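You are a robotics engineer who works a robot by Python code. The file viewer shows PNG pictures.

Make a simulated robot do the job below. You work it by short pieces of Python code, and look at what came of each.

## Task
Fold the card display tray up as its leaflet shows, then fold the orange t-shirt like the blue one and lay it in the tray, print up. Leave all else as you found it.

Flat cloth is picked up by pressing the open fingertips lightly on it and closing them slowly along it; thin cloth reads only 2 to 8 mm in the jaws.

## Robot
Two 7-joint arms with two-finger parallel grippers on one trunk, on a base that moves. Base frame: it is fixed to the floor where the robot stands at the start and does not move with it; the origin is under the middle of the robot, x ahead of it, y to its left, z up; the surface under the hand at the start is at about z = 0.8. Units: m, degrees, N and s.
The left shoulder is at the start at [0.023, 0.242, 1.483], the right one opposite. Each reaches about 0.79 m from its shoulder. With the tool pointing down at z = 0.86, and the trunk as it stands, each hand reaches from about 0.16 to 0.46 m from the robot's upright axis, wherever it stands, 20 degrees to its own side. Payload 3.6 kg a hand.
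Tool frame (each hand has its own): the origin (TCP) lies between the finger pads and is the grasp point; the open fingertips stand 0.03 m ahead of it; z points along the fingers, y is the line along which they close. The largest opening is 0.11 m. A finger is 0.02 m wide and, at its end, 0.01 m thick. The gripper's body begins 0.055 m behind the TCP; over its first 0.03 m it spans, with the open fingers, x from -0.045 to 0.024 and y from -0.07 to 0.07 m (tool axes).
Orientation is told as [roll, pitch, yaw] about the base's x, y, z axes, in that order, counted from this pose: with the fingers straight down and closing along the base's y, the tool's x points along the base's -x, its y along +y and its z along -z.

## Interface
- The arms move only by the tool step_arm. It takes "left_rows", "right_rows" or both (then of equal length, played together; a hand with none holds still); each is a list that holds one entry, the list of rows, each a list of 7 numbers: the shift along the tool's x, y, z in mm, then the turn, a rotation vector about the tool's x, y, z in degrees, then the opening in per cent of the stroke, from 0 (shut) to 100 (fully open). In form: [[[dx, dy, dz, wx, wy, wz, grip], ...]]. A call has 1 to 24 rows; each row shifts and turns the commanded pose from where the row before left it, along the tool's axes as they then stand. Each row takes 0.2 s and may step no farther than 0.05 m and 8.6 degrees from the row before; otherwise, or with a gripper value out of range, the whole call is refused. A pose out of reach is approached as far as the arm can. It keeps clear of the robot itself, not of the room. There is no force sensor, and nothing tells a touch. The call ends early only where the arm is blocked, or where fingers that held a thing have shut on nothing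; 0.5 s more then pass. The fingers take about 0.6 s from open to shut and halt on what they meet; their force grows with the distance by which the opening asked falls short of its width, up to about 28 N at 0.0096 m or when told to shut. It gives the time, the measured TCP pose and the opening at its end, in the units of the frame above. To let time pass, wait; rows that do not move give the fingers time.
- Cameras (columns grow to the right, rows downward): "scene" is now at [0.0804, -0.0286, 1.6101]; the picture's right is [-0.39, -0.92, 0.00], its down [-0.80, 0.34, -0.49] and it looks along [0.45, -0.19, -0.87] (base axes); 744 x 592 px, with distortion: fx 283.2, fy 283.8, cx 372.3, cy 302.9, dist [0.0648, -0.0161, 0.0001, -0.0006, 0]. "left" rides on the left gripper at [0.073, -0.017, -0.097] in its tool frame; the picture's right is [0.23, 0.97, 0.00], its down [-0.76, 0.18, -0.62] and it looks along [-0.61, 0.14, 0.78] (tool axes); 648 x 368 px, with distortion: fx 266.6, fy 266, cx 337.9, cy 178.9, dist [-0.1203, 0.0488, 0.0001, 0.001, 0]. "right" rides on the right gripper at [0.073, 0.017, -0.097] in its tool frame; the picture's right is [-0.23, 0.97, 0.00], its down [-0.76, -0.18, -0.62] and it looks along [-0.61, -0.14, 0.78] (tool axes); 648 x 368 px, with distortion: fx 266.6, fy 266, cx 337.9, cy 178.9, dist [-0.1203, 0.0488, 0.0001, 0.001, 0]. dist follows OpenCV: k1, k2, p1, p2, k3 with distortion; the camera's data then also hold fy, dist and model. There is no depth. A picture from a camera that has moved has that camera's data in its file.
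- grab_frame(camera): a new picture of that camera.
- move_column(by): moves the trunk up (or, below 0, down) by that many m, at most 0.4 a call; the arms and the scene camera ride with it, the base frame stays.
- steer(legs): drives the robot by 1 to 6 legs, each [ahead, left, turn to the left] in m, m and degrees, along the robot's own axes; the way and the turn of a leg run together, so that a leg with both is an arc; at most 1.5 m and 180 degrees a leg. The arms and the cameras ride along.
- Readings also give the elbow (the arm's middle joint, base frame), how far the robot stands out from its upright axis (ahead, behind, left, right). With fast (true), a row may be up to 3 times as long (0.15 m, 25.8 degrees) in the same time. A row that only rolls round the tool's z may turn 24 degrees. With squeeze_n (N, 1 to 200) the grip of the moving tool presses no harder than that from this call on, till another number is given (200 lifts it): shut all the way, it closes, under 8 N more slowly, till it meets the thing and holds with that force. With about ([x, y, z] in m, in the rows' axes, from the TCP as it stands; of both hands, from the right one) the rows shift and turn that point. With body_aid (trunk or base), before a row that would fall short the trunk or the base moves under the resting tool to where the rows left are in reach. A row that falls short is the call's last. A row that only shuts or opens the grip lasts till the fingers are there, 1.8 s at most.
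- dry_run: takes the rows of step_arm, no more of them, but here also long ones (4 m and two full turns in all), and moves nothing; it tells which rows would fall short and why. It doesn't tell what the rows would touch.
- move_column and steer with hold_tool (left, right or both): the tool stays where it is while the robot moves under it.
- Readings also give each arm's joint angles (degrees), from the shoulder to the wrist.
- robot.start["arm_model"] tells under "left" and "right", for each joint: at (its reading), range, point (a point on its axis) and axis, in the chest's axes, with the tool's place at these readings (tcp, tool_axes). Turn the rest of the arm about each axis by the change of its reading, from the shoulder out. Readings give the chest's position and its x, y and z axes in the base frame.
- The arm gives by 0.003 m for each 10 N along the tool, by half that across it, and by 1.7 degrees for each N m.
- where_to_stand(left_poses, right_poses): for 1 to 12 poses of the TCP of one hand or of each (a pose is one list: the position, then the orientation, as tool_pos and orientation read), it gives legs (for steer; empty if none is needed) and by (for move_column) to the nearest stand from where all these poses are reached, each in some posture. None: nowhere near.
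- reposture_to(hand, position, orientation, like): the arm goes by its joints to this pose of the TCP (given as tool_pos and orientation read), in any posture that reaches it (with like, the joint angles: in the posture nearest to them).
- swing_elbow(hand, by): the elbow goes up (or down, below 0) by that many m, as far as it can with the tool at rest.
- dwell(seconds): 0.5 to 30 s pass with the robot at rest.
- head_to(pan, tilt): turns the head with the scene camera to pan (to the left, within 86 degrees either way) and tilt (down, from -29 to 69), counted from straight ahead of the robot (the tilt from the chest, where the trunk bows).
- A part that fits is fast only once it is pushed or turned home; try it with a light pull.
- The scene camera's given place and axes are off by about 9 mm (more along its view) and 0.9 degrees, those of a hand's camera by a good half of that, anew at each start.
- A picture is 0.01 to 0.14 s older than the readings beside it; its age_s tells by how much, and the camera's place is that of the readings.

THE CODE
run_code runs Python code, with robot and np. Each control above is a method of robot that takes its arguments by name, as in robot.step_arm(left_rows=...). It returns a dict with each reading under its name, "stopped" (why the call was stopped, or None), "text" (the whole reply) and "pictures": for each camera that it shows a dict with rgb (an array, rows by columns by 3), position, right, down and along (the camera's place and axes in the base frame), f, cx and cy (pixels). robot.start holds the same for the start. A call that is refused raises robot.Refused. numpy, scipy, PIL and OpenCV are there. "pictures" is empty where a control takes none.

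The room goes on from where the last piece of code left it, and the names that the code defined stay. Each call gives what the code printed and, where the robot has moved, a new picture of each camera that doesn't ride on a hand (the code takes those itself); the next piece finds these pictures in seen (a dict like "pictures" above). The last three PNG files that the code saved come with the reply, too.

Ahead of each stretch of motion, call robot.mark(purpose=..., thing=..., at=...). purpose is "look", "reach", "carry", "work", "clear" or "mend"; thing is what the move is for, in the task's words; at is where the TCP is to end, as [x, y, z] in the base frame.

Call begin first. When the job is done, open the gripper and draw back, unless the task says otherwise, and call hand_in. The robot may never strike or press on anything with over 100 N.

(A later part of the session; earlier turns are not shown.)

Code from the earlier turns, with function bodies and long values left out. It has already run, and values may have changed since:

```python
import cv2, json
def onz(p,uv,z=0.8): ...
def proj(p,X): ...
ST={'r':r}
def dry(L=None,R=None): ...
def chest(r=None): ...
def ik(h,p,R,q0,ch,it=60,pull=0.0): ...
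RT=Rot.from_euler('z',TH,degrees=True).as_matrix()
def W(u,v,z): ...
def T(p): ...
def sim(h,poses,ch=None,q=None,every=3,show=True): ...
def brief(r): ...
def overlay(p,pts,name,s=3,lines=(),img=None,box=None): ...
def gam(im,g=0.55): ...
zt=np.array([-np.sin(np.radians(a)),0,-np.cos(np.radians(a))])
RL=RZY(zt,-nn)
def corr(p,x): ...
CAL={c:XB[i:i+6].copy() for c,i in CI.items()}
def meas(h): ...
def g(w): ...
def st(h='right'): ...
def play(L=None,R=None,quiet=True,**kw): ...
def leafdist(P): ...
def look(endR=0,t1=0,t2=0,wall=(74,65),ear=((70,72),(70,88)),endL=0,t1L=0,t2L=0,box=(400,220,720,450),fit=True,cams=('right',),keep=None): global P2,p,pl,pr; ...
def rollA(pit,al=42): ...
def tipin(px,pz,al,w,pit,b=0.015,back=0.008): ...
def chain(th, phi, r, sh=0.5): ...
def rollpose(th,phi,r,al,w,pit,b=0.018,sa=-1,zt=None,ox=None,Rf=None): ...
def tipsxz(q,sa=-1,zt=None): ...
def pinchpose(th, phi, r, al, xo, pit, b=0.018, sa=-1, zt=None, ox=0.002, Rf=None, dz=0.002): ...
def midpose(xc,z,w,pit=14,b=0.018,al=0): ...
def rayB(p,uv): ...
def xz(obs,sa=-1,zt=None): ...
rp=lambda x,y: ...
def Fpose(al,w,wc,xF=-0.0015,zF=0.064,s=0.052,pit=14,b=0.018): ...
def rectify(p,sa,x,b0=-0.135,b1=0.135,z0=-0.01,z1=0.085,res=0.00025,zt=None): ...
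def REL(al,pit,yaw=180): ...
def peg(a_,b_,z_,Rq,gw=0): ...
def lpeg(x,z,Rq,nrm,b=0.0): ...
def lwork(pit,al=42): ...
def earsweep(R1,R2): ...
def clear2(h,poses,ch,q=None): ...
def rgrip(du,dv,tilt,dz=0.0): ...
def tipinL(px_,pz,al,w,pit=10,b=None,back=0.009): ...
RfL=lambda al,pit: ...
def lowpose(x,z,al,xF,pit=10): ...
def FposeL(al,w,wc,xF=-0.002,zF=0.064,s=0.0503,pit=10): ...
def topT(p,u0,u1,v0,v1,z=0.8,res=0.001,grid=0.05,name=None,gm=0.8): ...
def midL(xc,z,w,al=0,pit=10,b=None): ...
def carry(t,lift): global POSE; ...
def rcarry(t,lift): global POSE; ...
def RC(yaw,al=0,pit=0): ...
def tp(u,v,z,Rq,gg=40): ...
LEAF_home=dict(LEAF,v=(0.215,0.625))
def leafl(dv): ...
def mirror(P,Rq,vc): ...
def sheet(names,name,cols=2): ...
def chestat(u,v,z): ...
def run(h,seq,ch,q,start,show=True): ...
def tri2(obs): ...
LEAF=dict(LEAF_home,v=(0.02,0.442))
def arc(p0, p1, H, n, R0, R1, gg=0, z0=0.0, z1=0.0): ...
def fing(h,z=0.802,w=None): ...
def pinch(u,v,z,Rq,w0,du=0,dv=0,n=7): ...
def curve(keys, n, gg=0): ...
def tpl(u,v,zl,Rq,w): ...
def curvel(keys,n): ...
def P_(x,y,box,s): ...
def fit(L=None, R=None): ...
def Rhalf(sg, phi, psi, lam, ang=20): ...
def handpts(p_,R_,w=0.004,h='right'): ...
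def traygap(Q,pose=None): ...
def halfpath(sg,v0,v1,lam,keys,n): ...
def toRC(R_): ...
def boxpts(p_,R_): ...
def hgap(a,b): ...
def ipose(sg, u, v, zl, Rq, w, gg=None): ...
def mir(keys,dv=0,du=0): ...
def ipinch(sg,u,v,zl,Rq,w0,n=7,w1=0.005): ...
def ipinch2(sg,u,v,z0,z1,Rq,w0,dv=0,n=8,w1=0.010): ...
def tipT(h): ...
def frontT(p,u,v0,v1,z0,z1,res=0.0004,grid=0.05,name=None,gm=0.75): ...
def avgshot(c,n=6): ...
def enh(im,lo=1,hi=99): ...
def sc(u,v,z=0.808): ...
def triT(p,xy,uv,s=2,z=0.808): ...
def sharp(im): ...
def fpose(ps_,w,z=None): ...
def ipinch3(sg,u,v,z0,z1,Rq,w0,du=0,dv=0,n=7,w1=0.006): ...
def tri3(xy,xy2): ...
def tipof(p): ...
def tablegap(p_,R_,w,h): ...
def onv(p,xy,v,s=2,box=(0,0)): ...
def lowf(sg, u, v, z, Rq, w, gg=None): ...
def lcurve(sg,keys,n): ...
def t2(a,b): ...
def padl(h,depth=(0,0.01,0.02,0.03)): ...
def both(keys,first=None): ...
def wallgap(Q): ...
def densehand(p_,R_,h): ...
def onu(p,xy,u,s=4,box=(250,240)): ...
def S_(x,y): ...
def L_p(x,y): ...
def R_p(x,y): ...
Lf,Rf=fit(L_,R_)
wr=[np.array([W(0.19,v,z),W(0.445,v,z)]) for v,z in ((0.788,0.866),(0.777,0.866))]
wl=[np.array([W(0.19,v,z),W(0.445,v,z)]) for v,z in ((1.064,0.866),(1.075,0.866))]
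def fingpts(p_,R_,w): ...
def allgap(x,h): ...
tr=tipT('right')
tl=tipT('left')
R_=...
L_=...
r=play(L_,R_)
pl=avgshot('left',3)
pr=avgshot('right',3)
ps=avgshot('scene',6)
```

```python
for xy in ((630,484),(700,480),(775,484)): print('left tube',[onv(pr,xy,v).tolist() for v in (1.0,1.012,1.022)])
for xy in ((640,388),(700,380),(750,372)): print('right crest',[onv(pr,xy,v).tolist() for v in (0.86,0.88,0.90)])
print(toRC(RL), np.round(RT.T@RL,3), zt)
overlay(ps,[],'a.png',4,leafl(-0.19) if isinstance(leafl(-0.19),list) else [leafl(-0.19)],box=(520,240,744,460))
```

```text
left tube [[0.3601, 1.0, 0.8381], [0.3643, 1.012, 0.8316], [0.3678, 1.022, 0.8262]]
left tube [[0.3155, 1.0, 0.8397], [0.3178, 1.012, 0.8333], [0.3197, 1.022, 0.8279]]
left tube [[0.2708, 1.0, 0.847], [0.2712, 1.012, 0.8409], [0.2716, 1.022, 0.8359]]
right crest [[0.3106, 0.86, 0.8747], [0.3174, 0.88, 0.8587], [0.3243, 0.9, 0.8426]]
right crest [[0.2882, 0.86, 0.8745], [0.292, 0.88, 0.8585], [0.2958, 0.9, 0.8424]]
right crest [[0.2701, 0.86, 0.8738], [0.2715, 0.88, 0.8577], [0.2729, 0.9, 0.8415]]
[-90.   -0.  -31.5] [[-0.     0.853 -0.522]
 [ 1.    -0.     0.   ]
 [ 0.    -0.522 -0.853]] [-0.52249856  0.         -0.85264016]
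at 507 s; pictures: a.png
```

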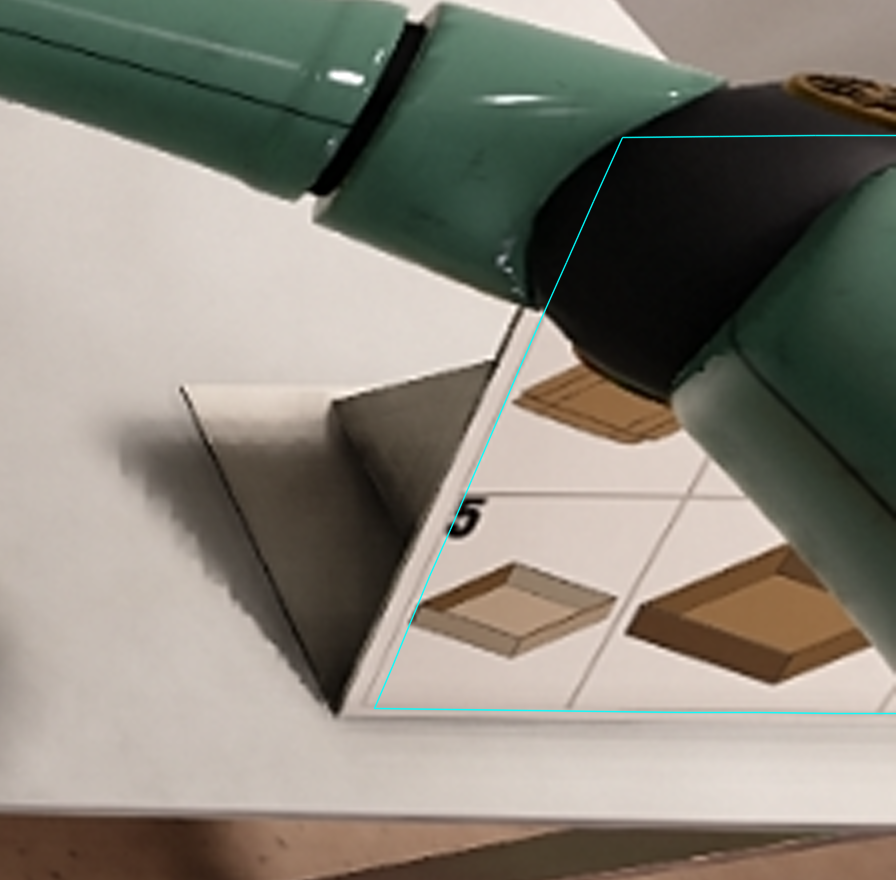

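```python
print(LEAF, LEAF_home)
p0s=corr(robot.start['pictures']['scene'],CAL['scene']) if 'dist' in robot.start['pictures']['scene'] else None
overlay(p0s,[],'a.png',2,leafl(0))
print('now corner',np.round(T(onz(ps,P_(338,716,(520,240),4),0.802)[0]),3),np.round(T(onz(ps,P_(181,387,(520,240),4),0.802)[0]),3))
RLr=RC(90,0,-31.5)
tr=tipT('right')
tipg=np.array([0.187,0,1.048])+0.03*zt; print(tipg)
A=curve([(*tr,90,10,3,0.03),(0.26,0.74,0.97,90,8,-8,0.036),(0.205,0.62,1.035,90,3,-24,0.048),(tipg[0]+0.002,0.50,tipg[2]+0.003,90,0,-31.5,0.055)],12)
B=[tp(tipg[0],v,tipg[2],RLr,g(0.055)) for v in (0.47,0.44,0.41,0.39)]
C=[tp(tipg[0],v,tipg[2],RLr,0) for v in np.linspace(0.39,0.58,9)]
q=clear2('right',A,chest()); q1,_=sim('right',A+B+C,every=3)
def armgap(h,poses,q,dvs):
    out=[]
    for (p_,R_,gg),dv in zip(poses,dvs):
        q,e,pts=ik(h,p_,R_,q,chest()); pp=np.vstack([np.linspace(pts[1],pts[3],10),np.linspace(pts[3],pts[5],14)])
        old=LEAF['v']; LEAF['v']=(0.02+dv,0.455+dv); out.append(round(min(leafdist(x_) for x_ in pp),3)); LEAF['v']=old
    return out
print(armgap('right',A+B+C,np.array(ST['r']['right_joint angles']),[0]*16+list(np.linspace(0,0.19,9))))
_,Rf=fit(None,A+B+C); dry(None,Rf)
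```

```text
{'v': (0.02, 0.442), 'bot': (0.042, 0.81), 'top': (0.2, 1.068)} {'v': (0.215, 0.625), 'bot': (0.042, 0.81), 'top': (0.2, 1.068)}
now corner [0.04  0.449 0.802] [0.23  0.45  0.802]
[0.17132504 0.         1.0224208 ]
  leaflet dist 0.058 at elb [0.01 0.44 1.28] ikerr 0.0000 last q [  92.   57. -102.   75.  153. -135.  -21.]
0 [0.279 0.785 0.944] q [ 70  32 -83  83 102 -88 -14] err 0.0000 elb [0.08 0.55 1.18] wr [0.28 0.75 1.13]
3 [0.264 0.736 0.999] q [  77   38  -83   85  120 -102  -13] err 0.0000 elb [0.07 0.52 1.22] wr [0.29 0.71 1.19]
6 [0.228 0.65  1.056] q [  87   47  -89   85  144 -122   -9] err 0.0000 elb [0.05 0.48 1.26] wr [0.3  0.64 1.23]
9 [0.201 0.559 1.06 ] q [  92   54  -98   81  153 -132  -14] err 0.0000 elb [0.03 0.45 1.28] wr [0.29 0.56 1.23]
12 [0.187 0.47  1.048] q [  92   58 -103   72  152 -136  -26] err 0.0000 elb [0.01 0.44 1.28] wr [0.29 0.47 1.21]
15 [0.187 0.39  1.048] q [  91   58 -102   55  148 -138  -41] err 0.0000 elb [0.01 0.44 1.27] wr [0.29 0.39 1.21]
18 [0.187 0.437 1.048] q [  92   59 -104   66  150 -136  -32] err 0.0000 elb [0.   0.43 1.28] wr [0.29 0.44 1.21]
21 [0.187 0.509 1.048] q [  94   57 -105   77  153 -132  -22] err 0.0000 elb [0.01 0.44 1.28] wr [0.29 0.51 1.21]
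24 [0.187 0.58  1.048] q [  94   52 -106   84  154 -127  -13] err 0.0000 elb [0.03 0.46 1.28] wr [0.29 0.58 1.21]
[np.float64(0.187), np.float64(0.188), np.float64(0.191), np.float64(0.194), np.float64(0.199), np.float64(0.204), np.float64(0.208), np.float64(0.205), np.float64(0.197), np.float64(0.188), np.float64(0.177), np.float64(0.165), np.float64(0.159), np.float64(0.158), np.float64(0.158), np.float64(0.158), np.float64(0.158), np.float64(0.158), np.float64(0.158), np.float64(0.159), np.float64(0.159), np.float64(0.159), np.float64(0.16), np.float64(0.16), np.float64(0.161)]
every row is in reach
at 507 s; pictures: scene, a.png
```

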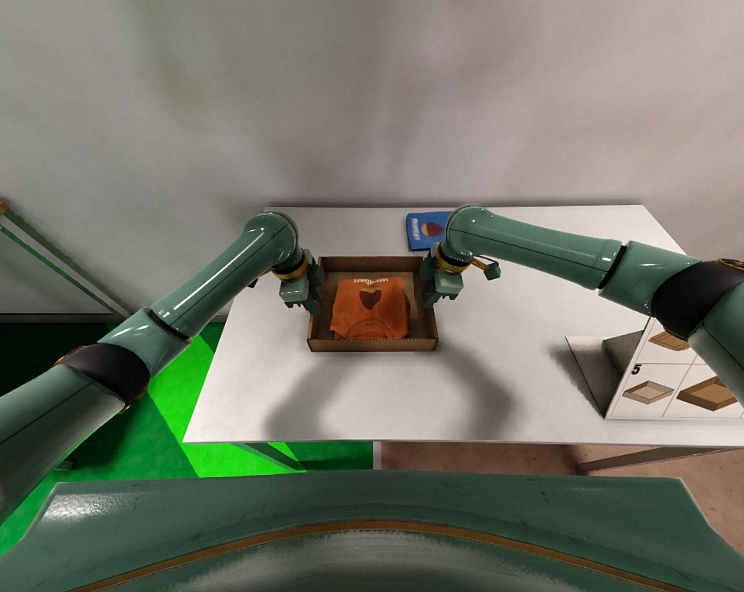

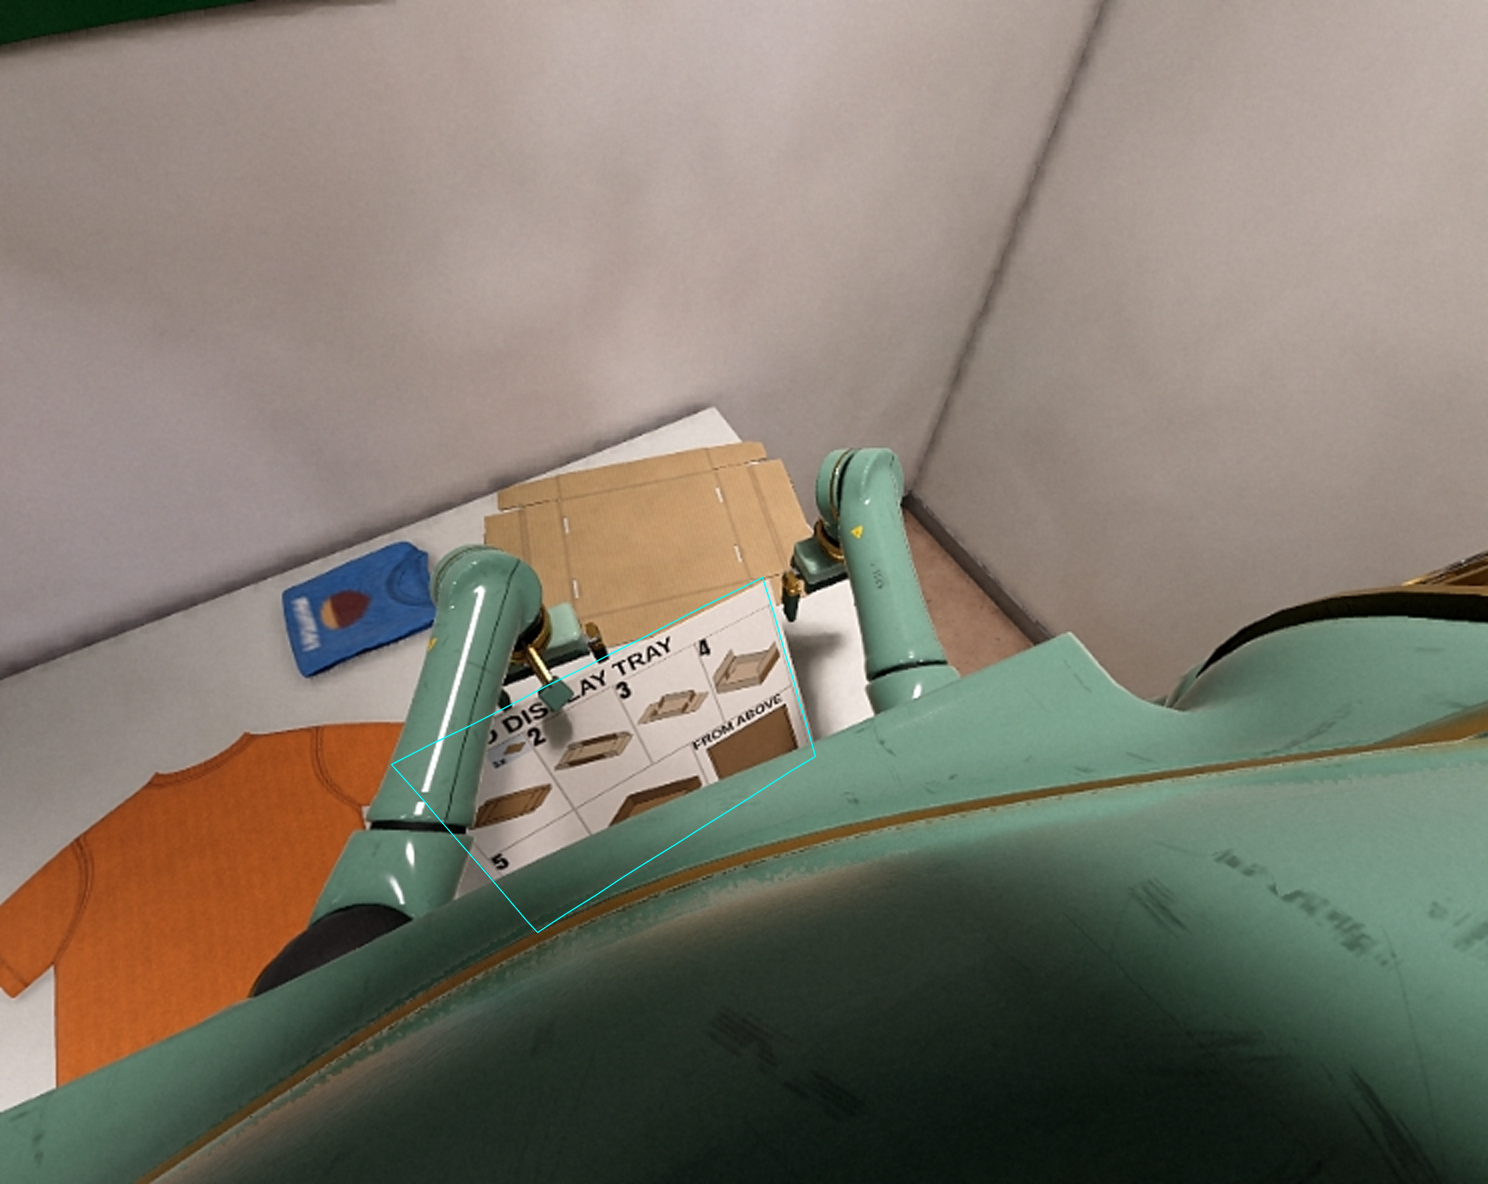

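```python
tl=tipT('left')
L_=curve([(*tl,-90,-10,3,0.03),(0.235,1.09,0.95,-90,-10,3,0.06),(0.19,1.15,0.99,-90,-10,3,0.08)],8)
Lf,Rf=fit(L_,A); r=dry(Lf,Rf); assert 'every row' in r['text']
robot.mark(purpose="reach",thing="leaflet stand",at=[float(x) for x in B[-1][0]])
r=play(Lf,Rf); brief(r)
pr=avgshot('right',3); ps=avgshot('scene',3)
overlay(pr,[],'c.png',2,leafl(-0.18)+fpose(B[-1],0.055)+[np.array([B[0][0],B[-1][0]])],img=gam(pr['rgb'],0.8))
```

```text
every row is in reach
stopped: None t 510.4 chest [-0.201  0.928  1.293]
  left [0.1879 1.154  1.0207] [  3.   -9.9 -89.9] w 0.0798 err mm [-0.5 -1.2  1.2] deg 0.1 elb [-0.02  1.38  1.13] q [  43   46  -41  116  109 -124    4]
  right [0.1852 0.4995 1.0499] [31.2 -0.2 89.9] w 0.0549 err mm [-3.8 -0.5 -1.1] deg 0.4 elb [0.01 0.44 1.27] q [  88   58  -96   77  153 -138  -18]
at 510 s; pictures: scene, c.png
```

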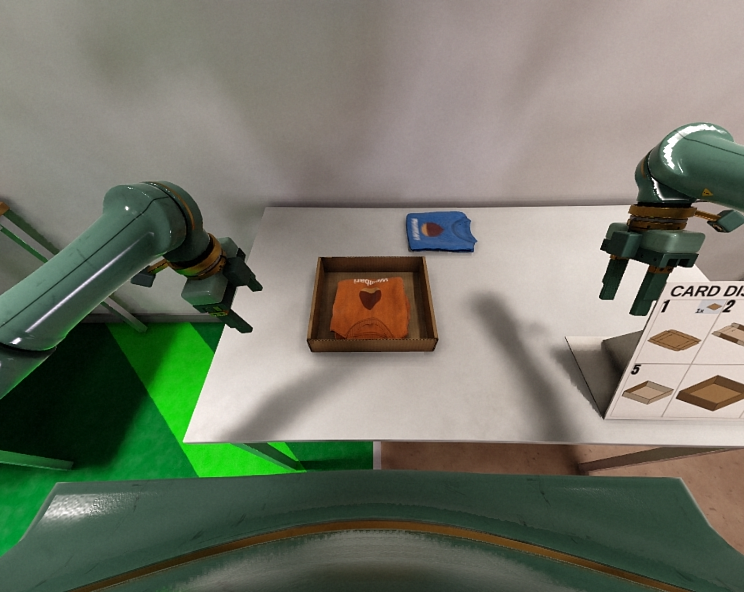

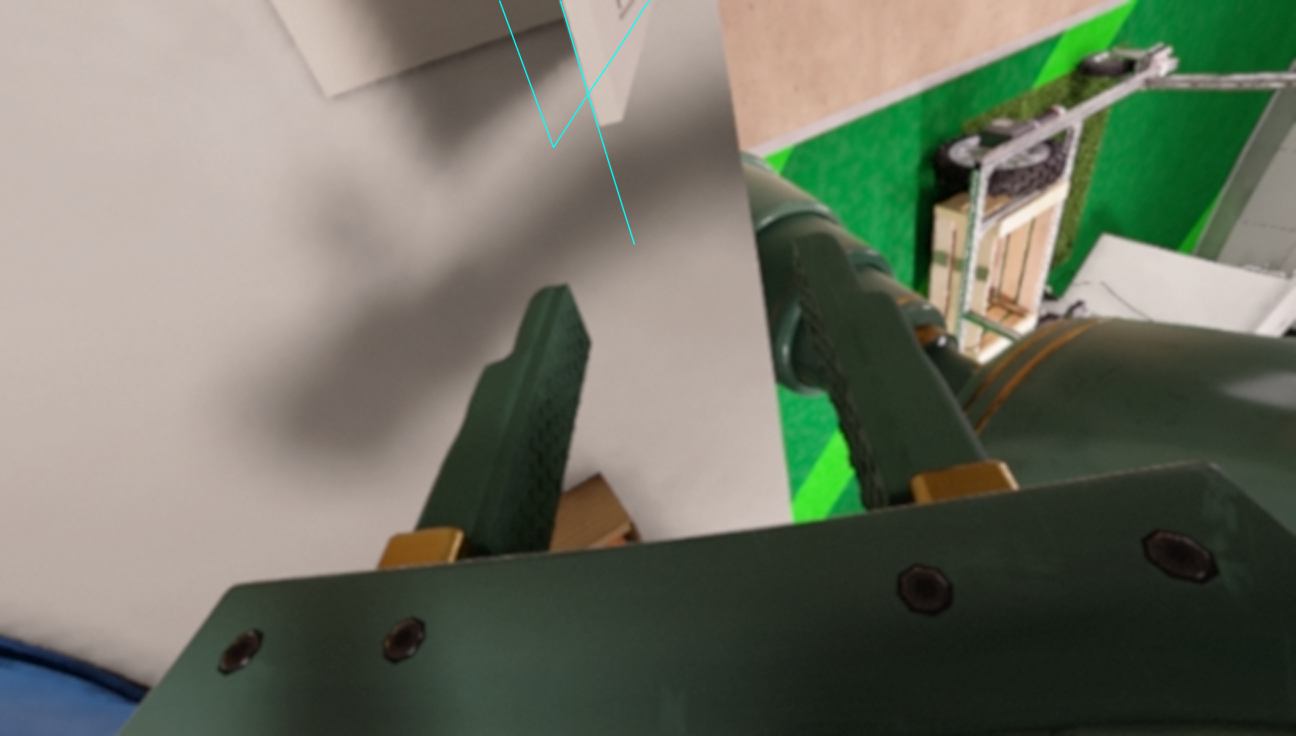

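```python
overlay(ps,[],'a.png',8,box=(630,260,720,330)); overlay(pr,[],'b.png',8,img=gam(pr['rgb'],1.2),box=(260,0,340,80))
X=tri2([(pr,P_(598,126,(0,0),2)),(ps,[667.5,281.5])]); p_,R_m,w_=meas('right'); print(np.round(T(X),4),np.round(R_m.T@(X-p_),4),proj(pr,X)*2,proj(ps,X))
for v in (0.435,0.445,0.455): print(onv(pr,(598,126),v))
print(onv(pr,(560,5),0.445))
```

```text
[0.191  0.4459 1.0609] [ 0.0536  0.0008 -0.0126] [[601.0396611  120.21211755]] [[666.89327206 281.24824834]]
[0.2088 0.435  1.1085]
[0.1936 0.445  1.0664]
[0.1784 0.455  1.0244]
[0.0254 0.445  0.5968]
at 510 s; pictures: a.png, b.png
```

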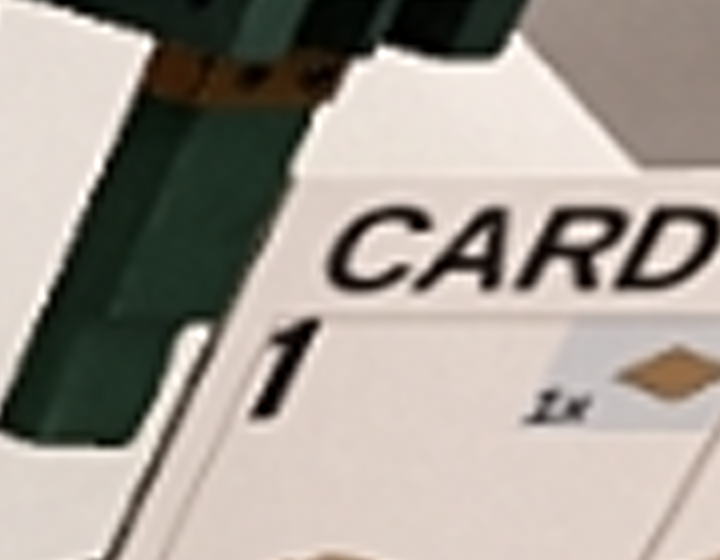

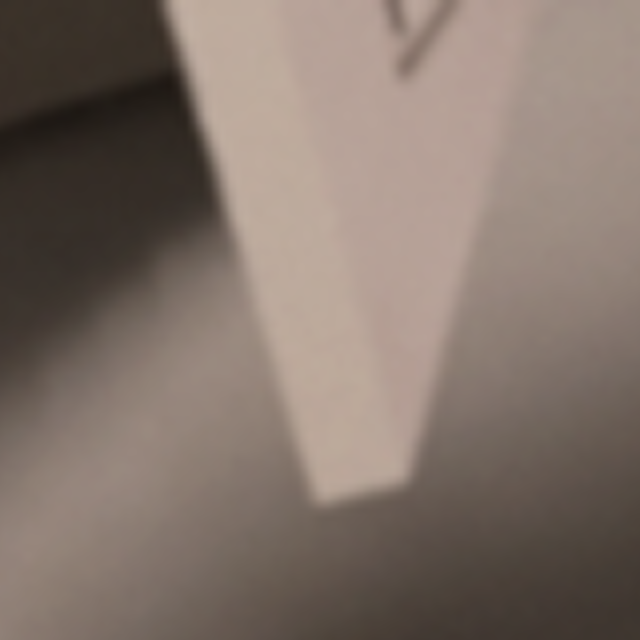

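```python
ug,zg=tipg[0]-0.0025,tipg[2]
B=[tp(ug,v,zg,RLr,g(0.055)) for v in (0.47,0.44,0.412,0.395)]+[tp(ug,0.395,zg,RLr,g(w)) for w in (0.03,0.012)]
r=play(None,B); st('right'); pr=avgshot('right',2)
overlay(pr,[],'c.png',2,padl('right'),img=gam(pr['rgb'],0.9))
```

```text
w 0.0118 err [-3.6 -0.8 -1.2] tip [np.float64(1.0242), np.float64(1.0144)] rot [ 0.3 -0.1 -0.2] t 512.3
at 512 s; pictures: scene, c.png
```

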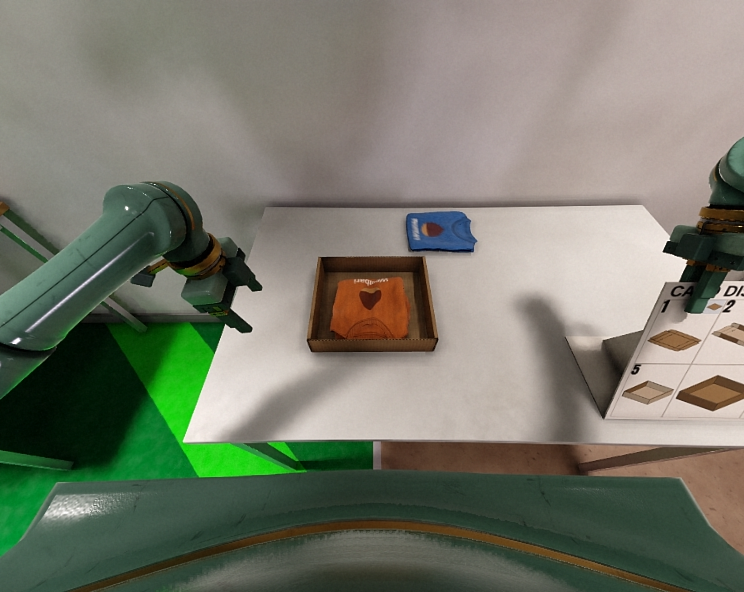

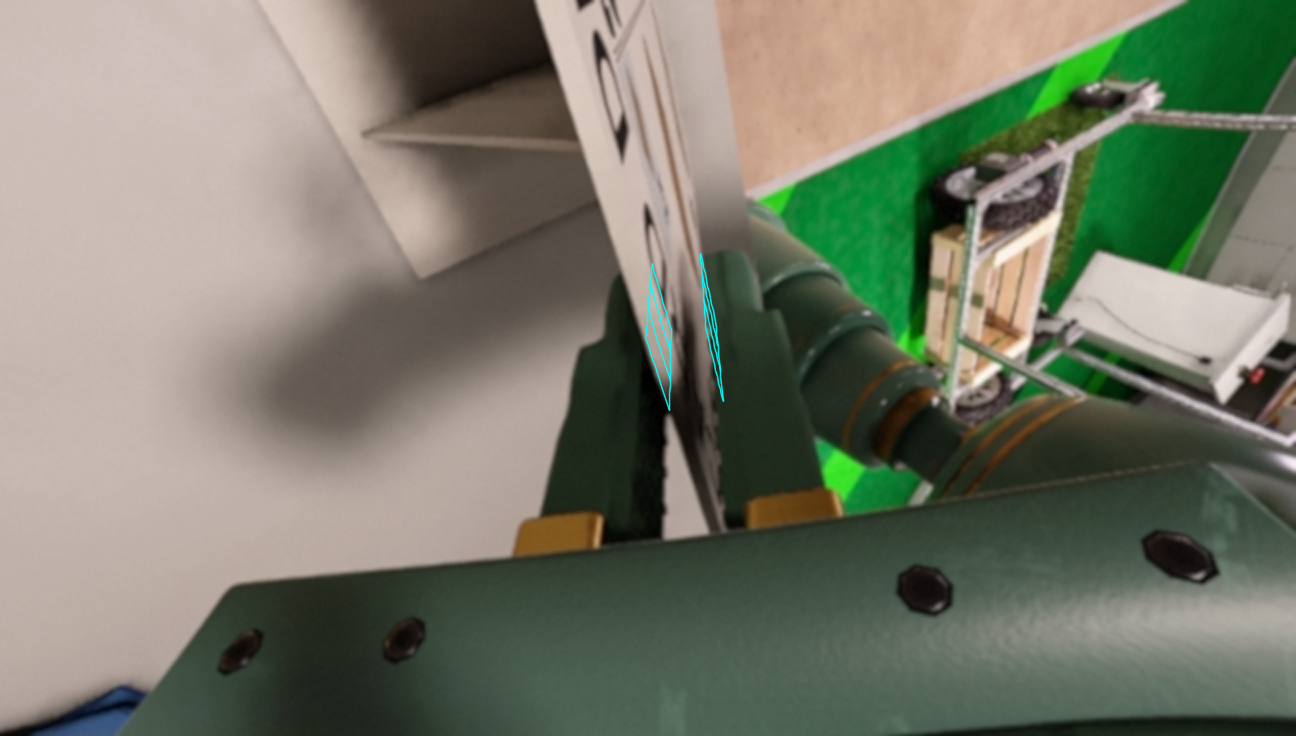

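```python
r=play(None,[tp(ug,0.395,zg,RLr,0)]); st('right'); assert 0.002<r['right_width']<0.005
C=curve([(ug,0.395,zg,90,0,-31.5),(ug,0.412,zg,90,0,-31.5),(ug,0.488,zg,90,0,-31.5),(ug,0.564,zg,90,0,-31.5),(ug,0.581,zg,90,0,-31.5)],12)
r=dry(None,C); assert 'every row' in r['text']
robot.mark(purpose="carry",thing="leaflet stand",at=[float(x) for x in C[-1][0]])
r=play(None,C); st('right'); ps=avgshot('scene',3); pr=avgshot('right',2)
overlay(ps,[],'a.png',3,leafl(0),box=(440,220,744,460)); overlay(pr,[],'c.png',2,img=gam(pr['rgb'],0.9))
```

```text
w 0.0029 err [-3.1 -0.9 -1. ] tip [np.float64(1.022), np.float64(1.0169)] rot [ 0.3 -0.4 -0.2] t 512.9
every row is in reach
w 0.0029 err [-3.  -0.8 -1.4] tip [np.float64(1.0216), np.float64(1.0165)] rot [ 0.2 -0.6 -0.1] t 515.8
at 516 s; pictures: scene, a.png, c.png
```

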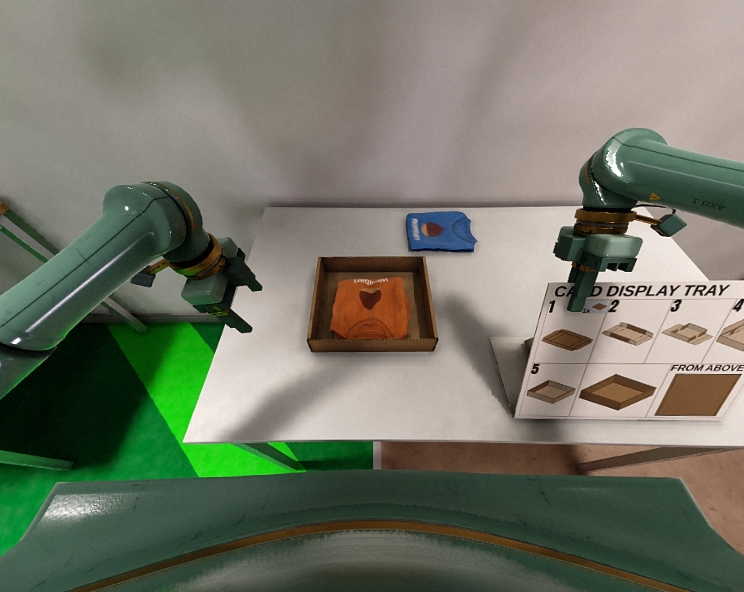

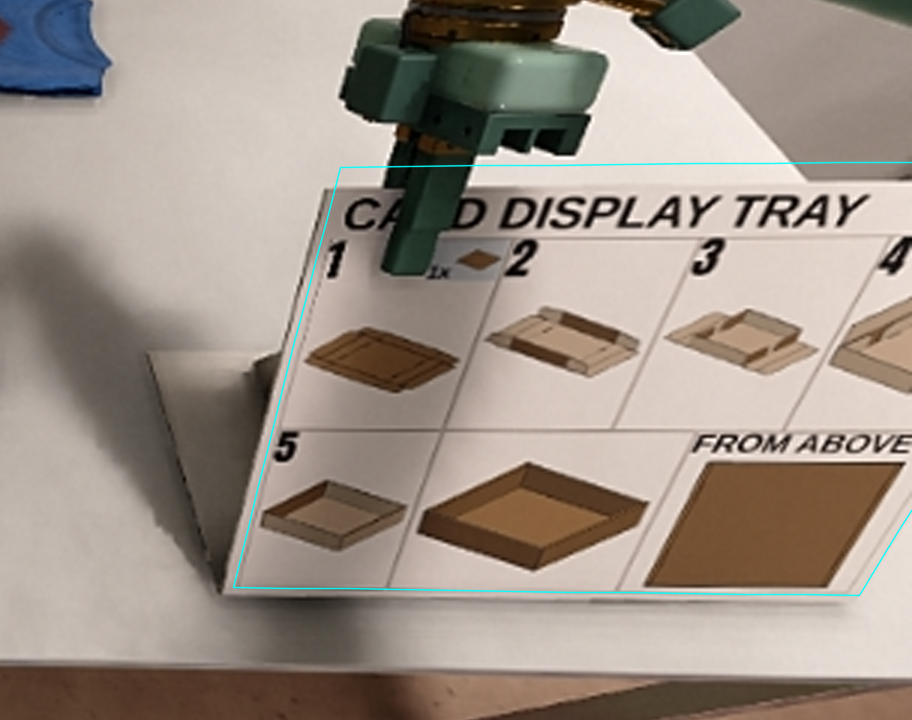

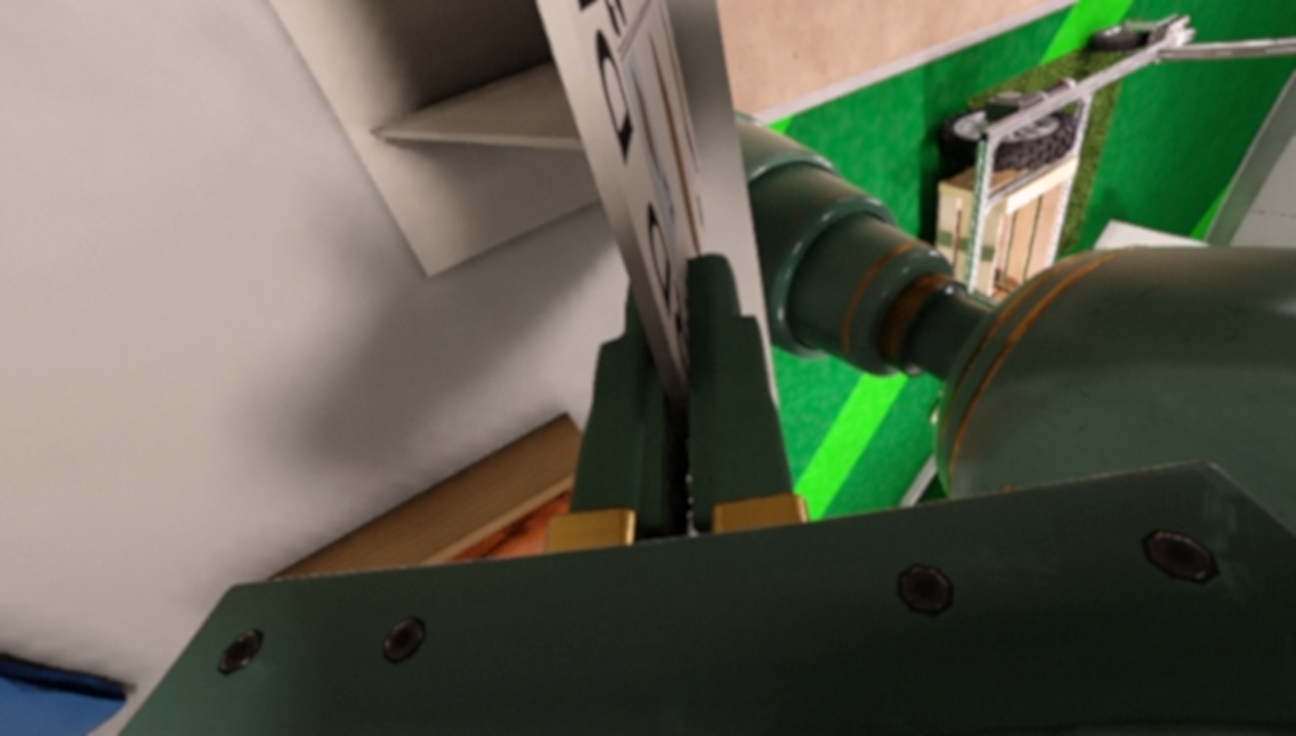

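```python
D=[tp(ug,0.581,zg,RLr,g(0.02)),tp(ug,0.581,zg,RLr,g(0.05))]+curve([(ug,0.581,zg,90,0,-31.5,0.05),(ug+0.018,0.605,zg+0.03,90,0,-31.5,0.065),(ug+0.036,0.66,zg+0.062,90,1,-27,0.075),(0.20,0.72,1.095,90,6,-14,0.08)],7)
LEAF['v']=(0.212,0.634)
print(armgap('right',D,np.array(ST['r']['right_joint angles']),[0.186]*len(D)))
print([round(min(leafdist(W(*q_)) for q_ in fingpts(x[0],x[1],x[2]*0.0011)),3) for x in D])
_,Rf=fit(None,D); r=dry(None,Rf); assert 'every row' in r['text']
robot.mark(purpose="clear",thing="leaflet stand",at=[float(x) for x in D[-1][0]])
r=play(None,Rf); brief(r)
ps=avgshot('scene',8); pl=avgshot('left',3); pr=avgshot('right',3)
overlay(ps,[],'a.png',3,leafl(0),box=(280,190,744,460)); overlay(pl,[],'b.png',2,img=gam(pl['rgb'],0.7)); overlay(pr,[],'c.png',2,img=gam(pr['rgb'],0.7))
```

```text
[np.float64(0.158), np.float64(0.158), np.float64(0.172), np.float64(0.186), np.float64(0.201), np.float64(0.218), np.float64(0.229), np.float64(0.236), np.float64(0.24)]
[np.float64(0.007), np.float64(0.022), np.float64(0.026), np.float64(0.029), np.float64(0.031), np.float64(0.035), np.float64(0.046), np.float64(0.065), np.float64(0.087)]
every row is in reach
stopped: None t 518.6 chest [-0.2    0.928  1.293]
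  left [0.1888 1.1546 1.0201] [  3.   -9.9 -89.9] w 0.0798 err mm [ 0.3 -0.6  0.6] deg 0.1 elb [-0.02  1.38  1.13] q [  43   46  -41  116  109 -124    4]
  right [0.2049 0.7164 1.1229] [13.8 -5.8 89.9] w 0.0788 err mm [-2.3 -0.6 -1. ] deg 0.3 elb [0.06 0.48 1.3 ] q [  95   46  -89  100  145 -117    4]
at 519 s; pictures: scene, a.png, b.png, c.png
```

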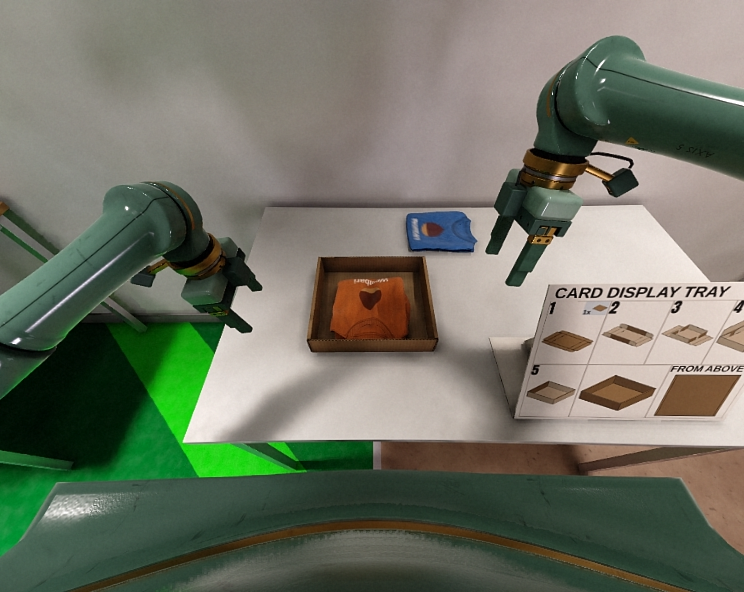

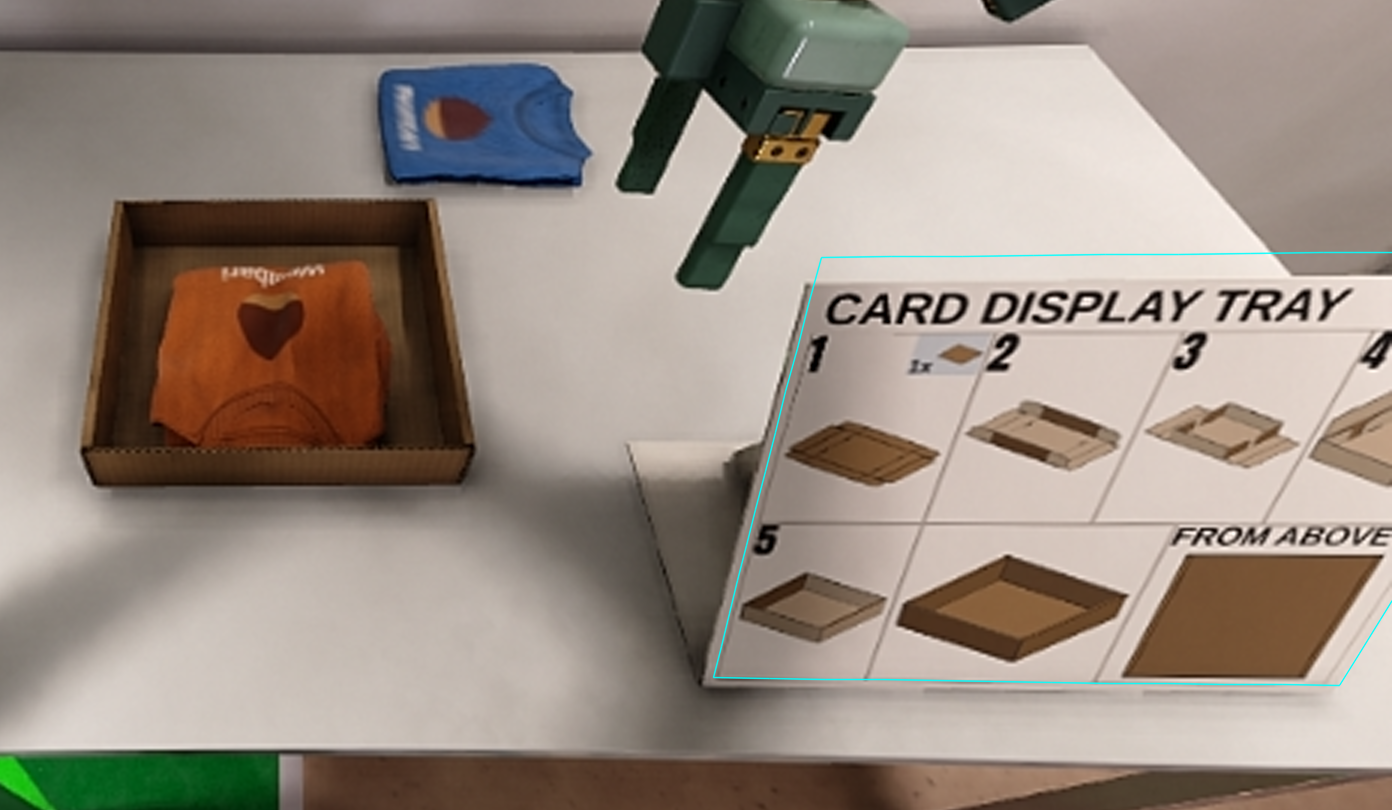

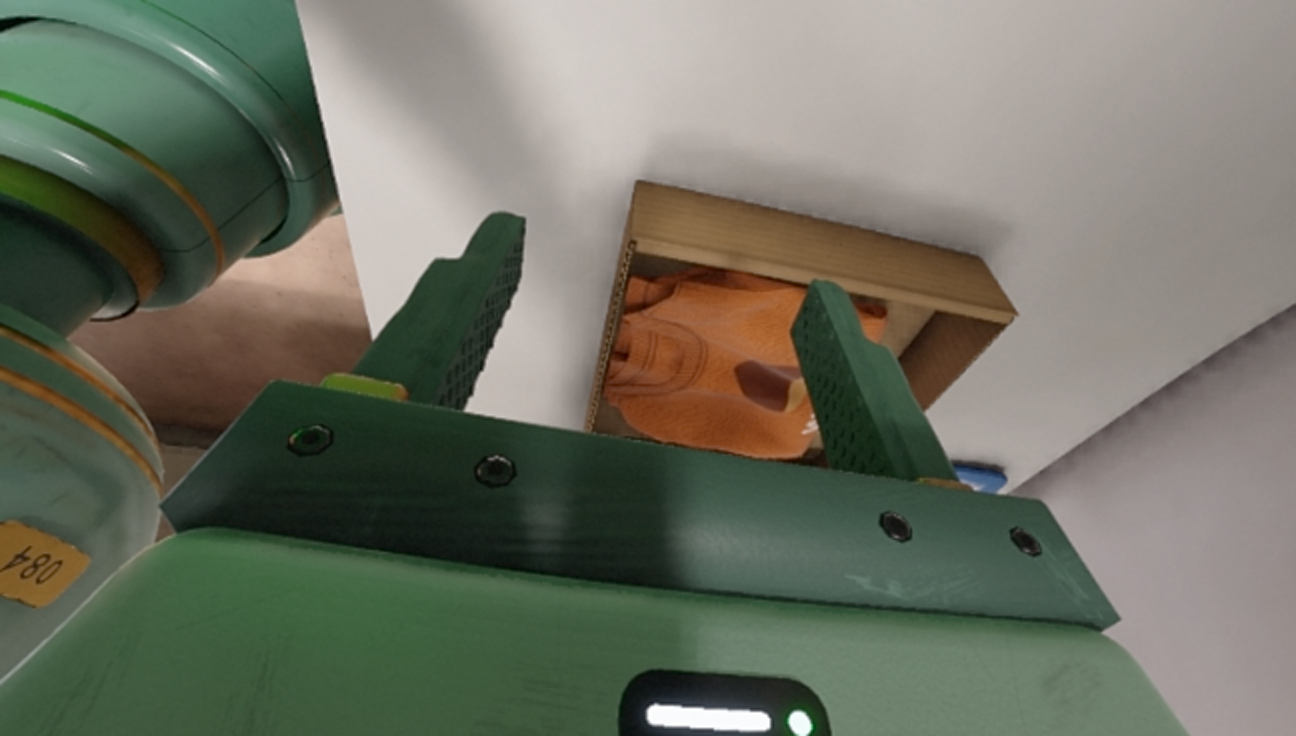

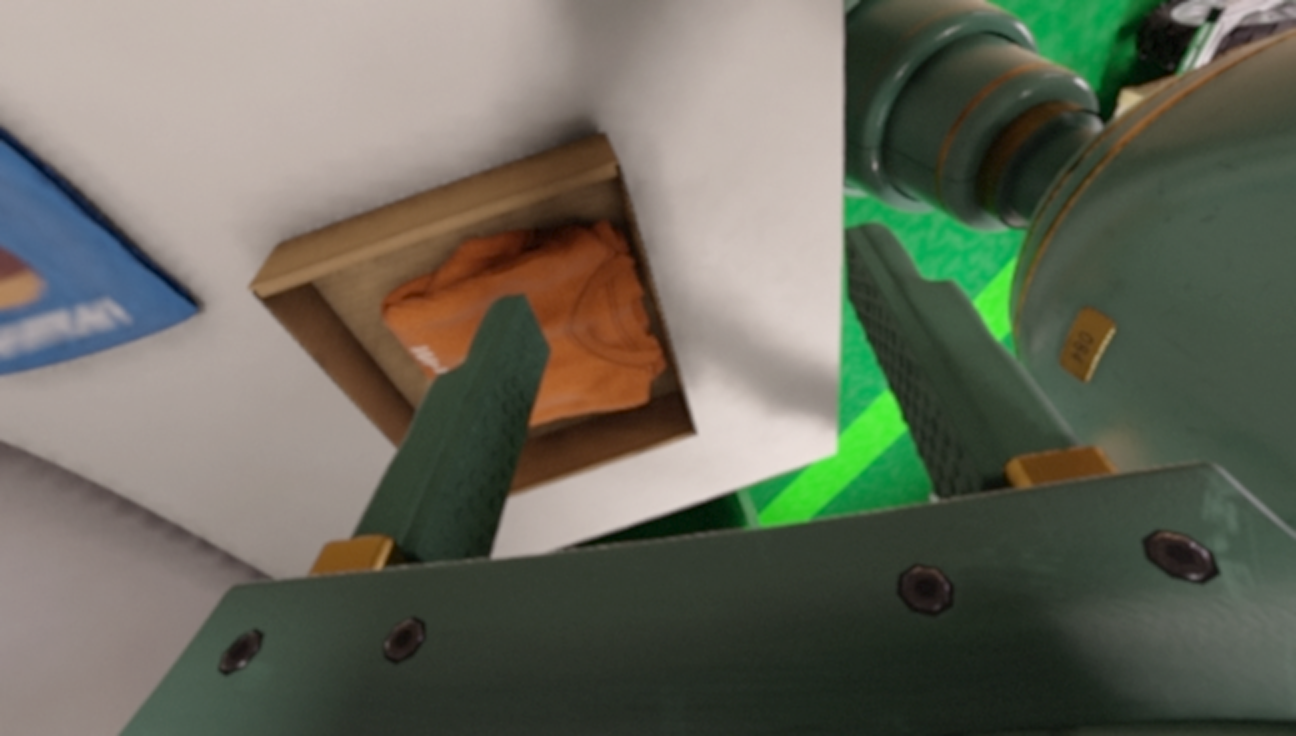

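```python
def outline(p,z,box,kind):
    im=topT(p,*box,z,0.001,None,gm=1.0).astype(int); R0_,G0_,B0_=im[...,0],im[...,1],im[...,2]
    m=((R0_>1.75*G0_)&(R0_>60)) if kind=='o' else ((B0_>R0_+20)&(B0_>55))
    m=cv2.morphologyEx(m.astype(np.uint8),cv2.MORPH_CLOSE,np.ones((9,9),np.uint8))
    c=max(cv2.findContours(m,cv2.RETR_EXTERNAL,cv2.CHAIN_APPROX_NONE)[0],key=cv2.contourArea); (x,y),(a,b),an=cv2.minAreaRect(cv2.convexHull(c))
    return dict(centre=(round(box[1]-y/1000,3),round(box[3]-x/1000,3)),size=(round(a/1000,3),round(b/1000,3)),ang=round(an,1))
print('orange (near end hidden by wall)',outline(ps,0.826,(0.17,0.46,0.77,1.08),'o'))
print('blue now',outline(ps,0.815,(0.5,0.74,0.55,0.85),'b')); print('blue start',outline(p0s,0.815,(0.5,0.74,0.55,0.85),'b'))
topT(ps,0.14,0.75,0.55,1.15,0.822,0.0006,0.05,'a.png',gm=0.7)
```

```text
orange (near end hidden by wall) {'centre': (0.307, 0.928), 'size': (0.197, 0.207), 'ang': 88.6}
blue now {'centre': (0.611, 0.704), 'size': (0.195, 0.215), 'ang': 90.0}
blue start {'centre': (0.618, 0.696), 'size': (0.217, 0.193), 'ang': 3.0}
at 519 s; pictures: a.png
```

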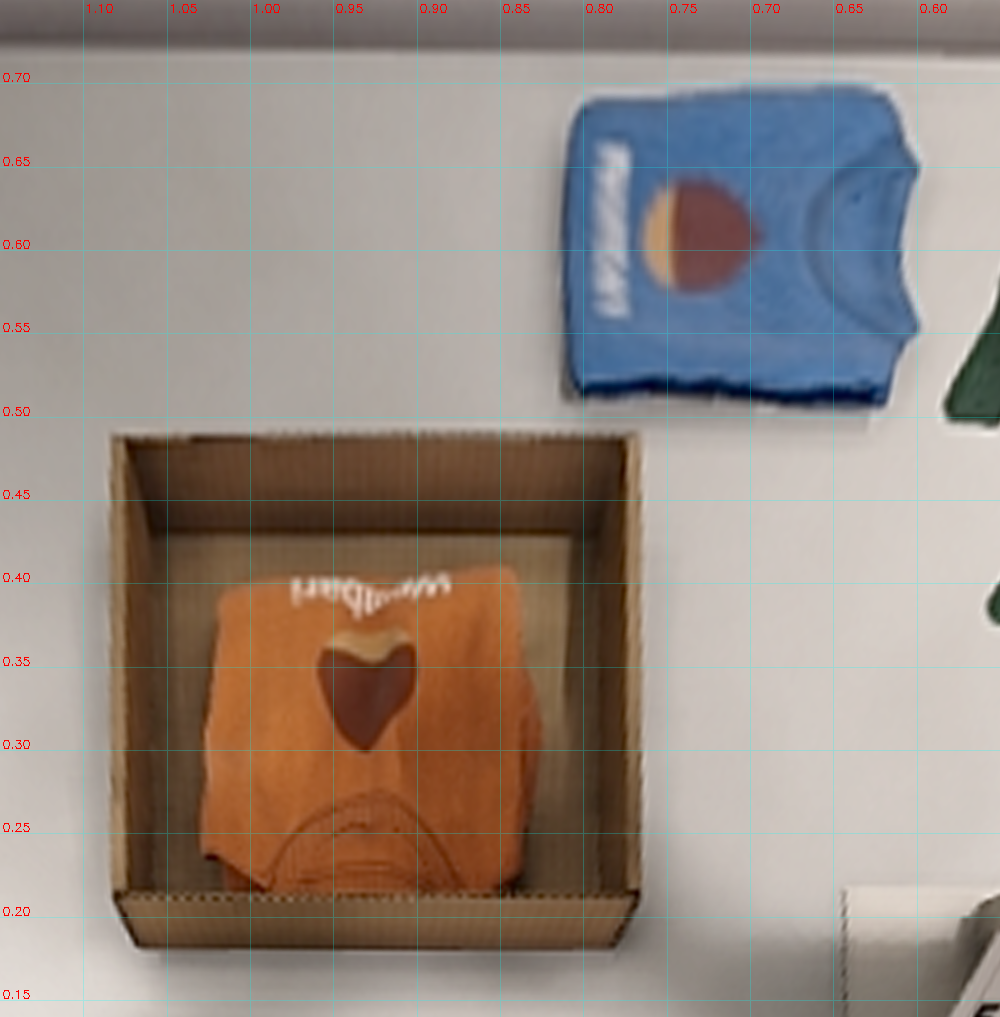

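Request:
hand_in()

```text
Handed in.
```

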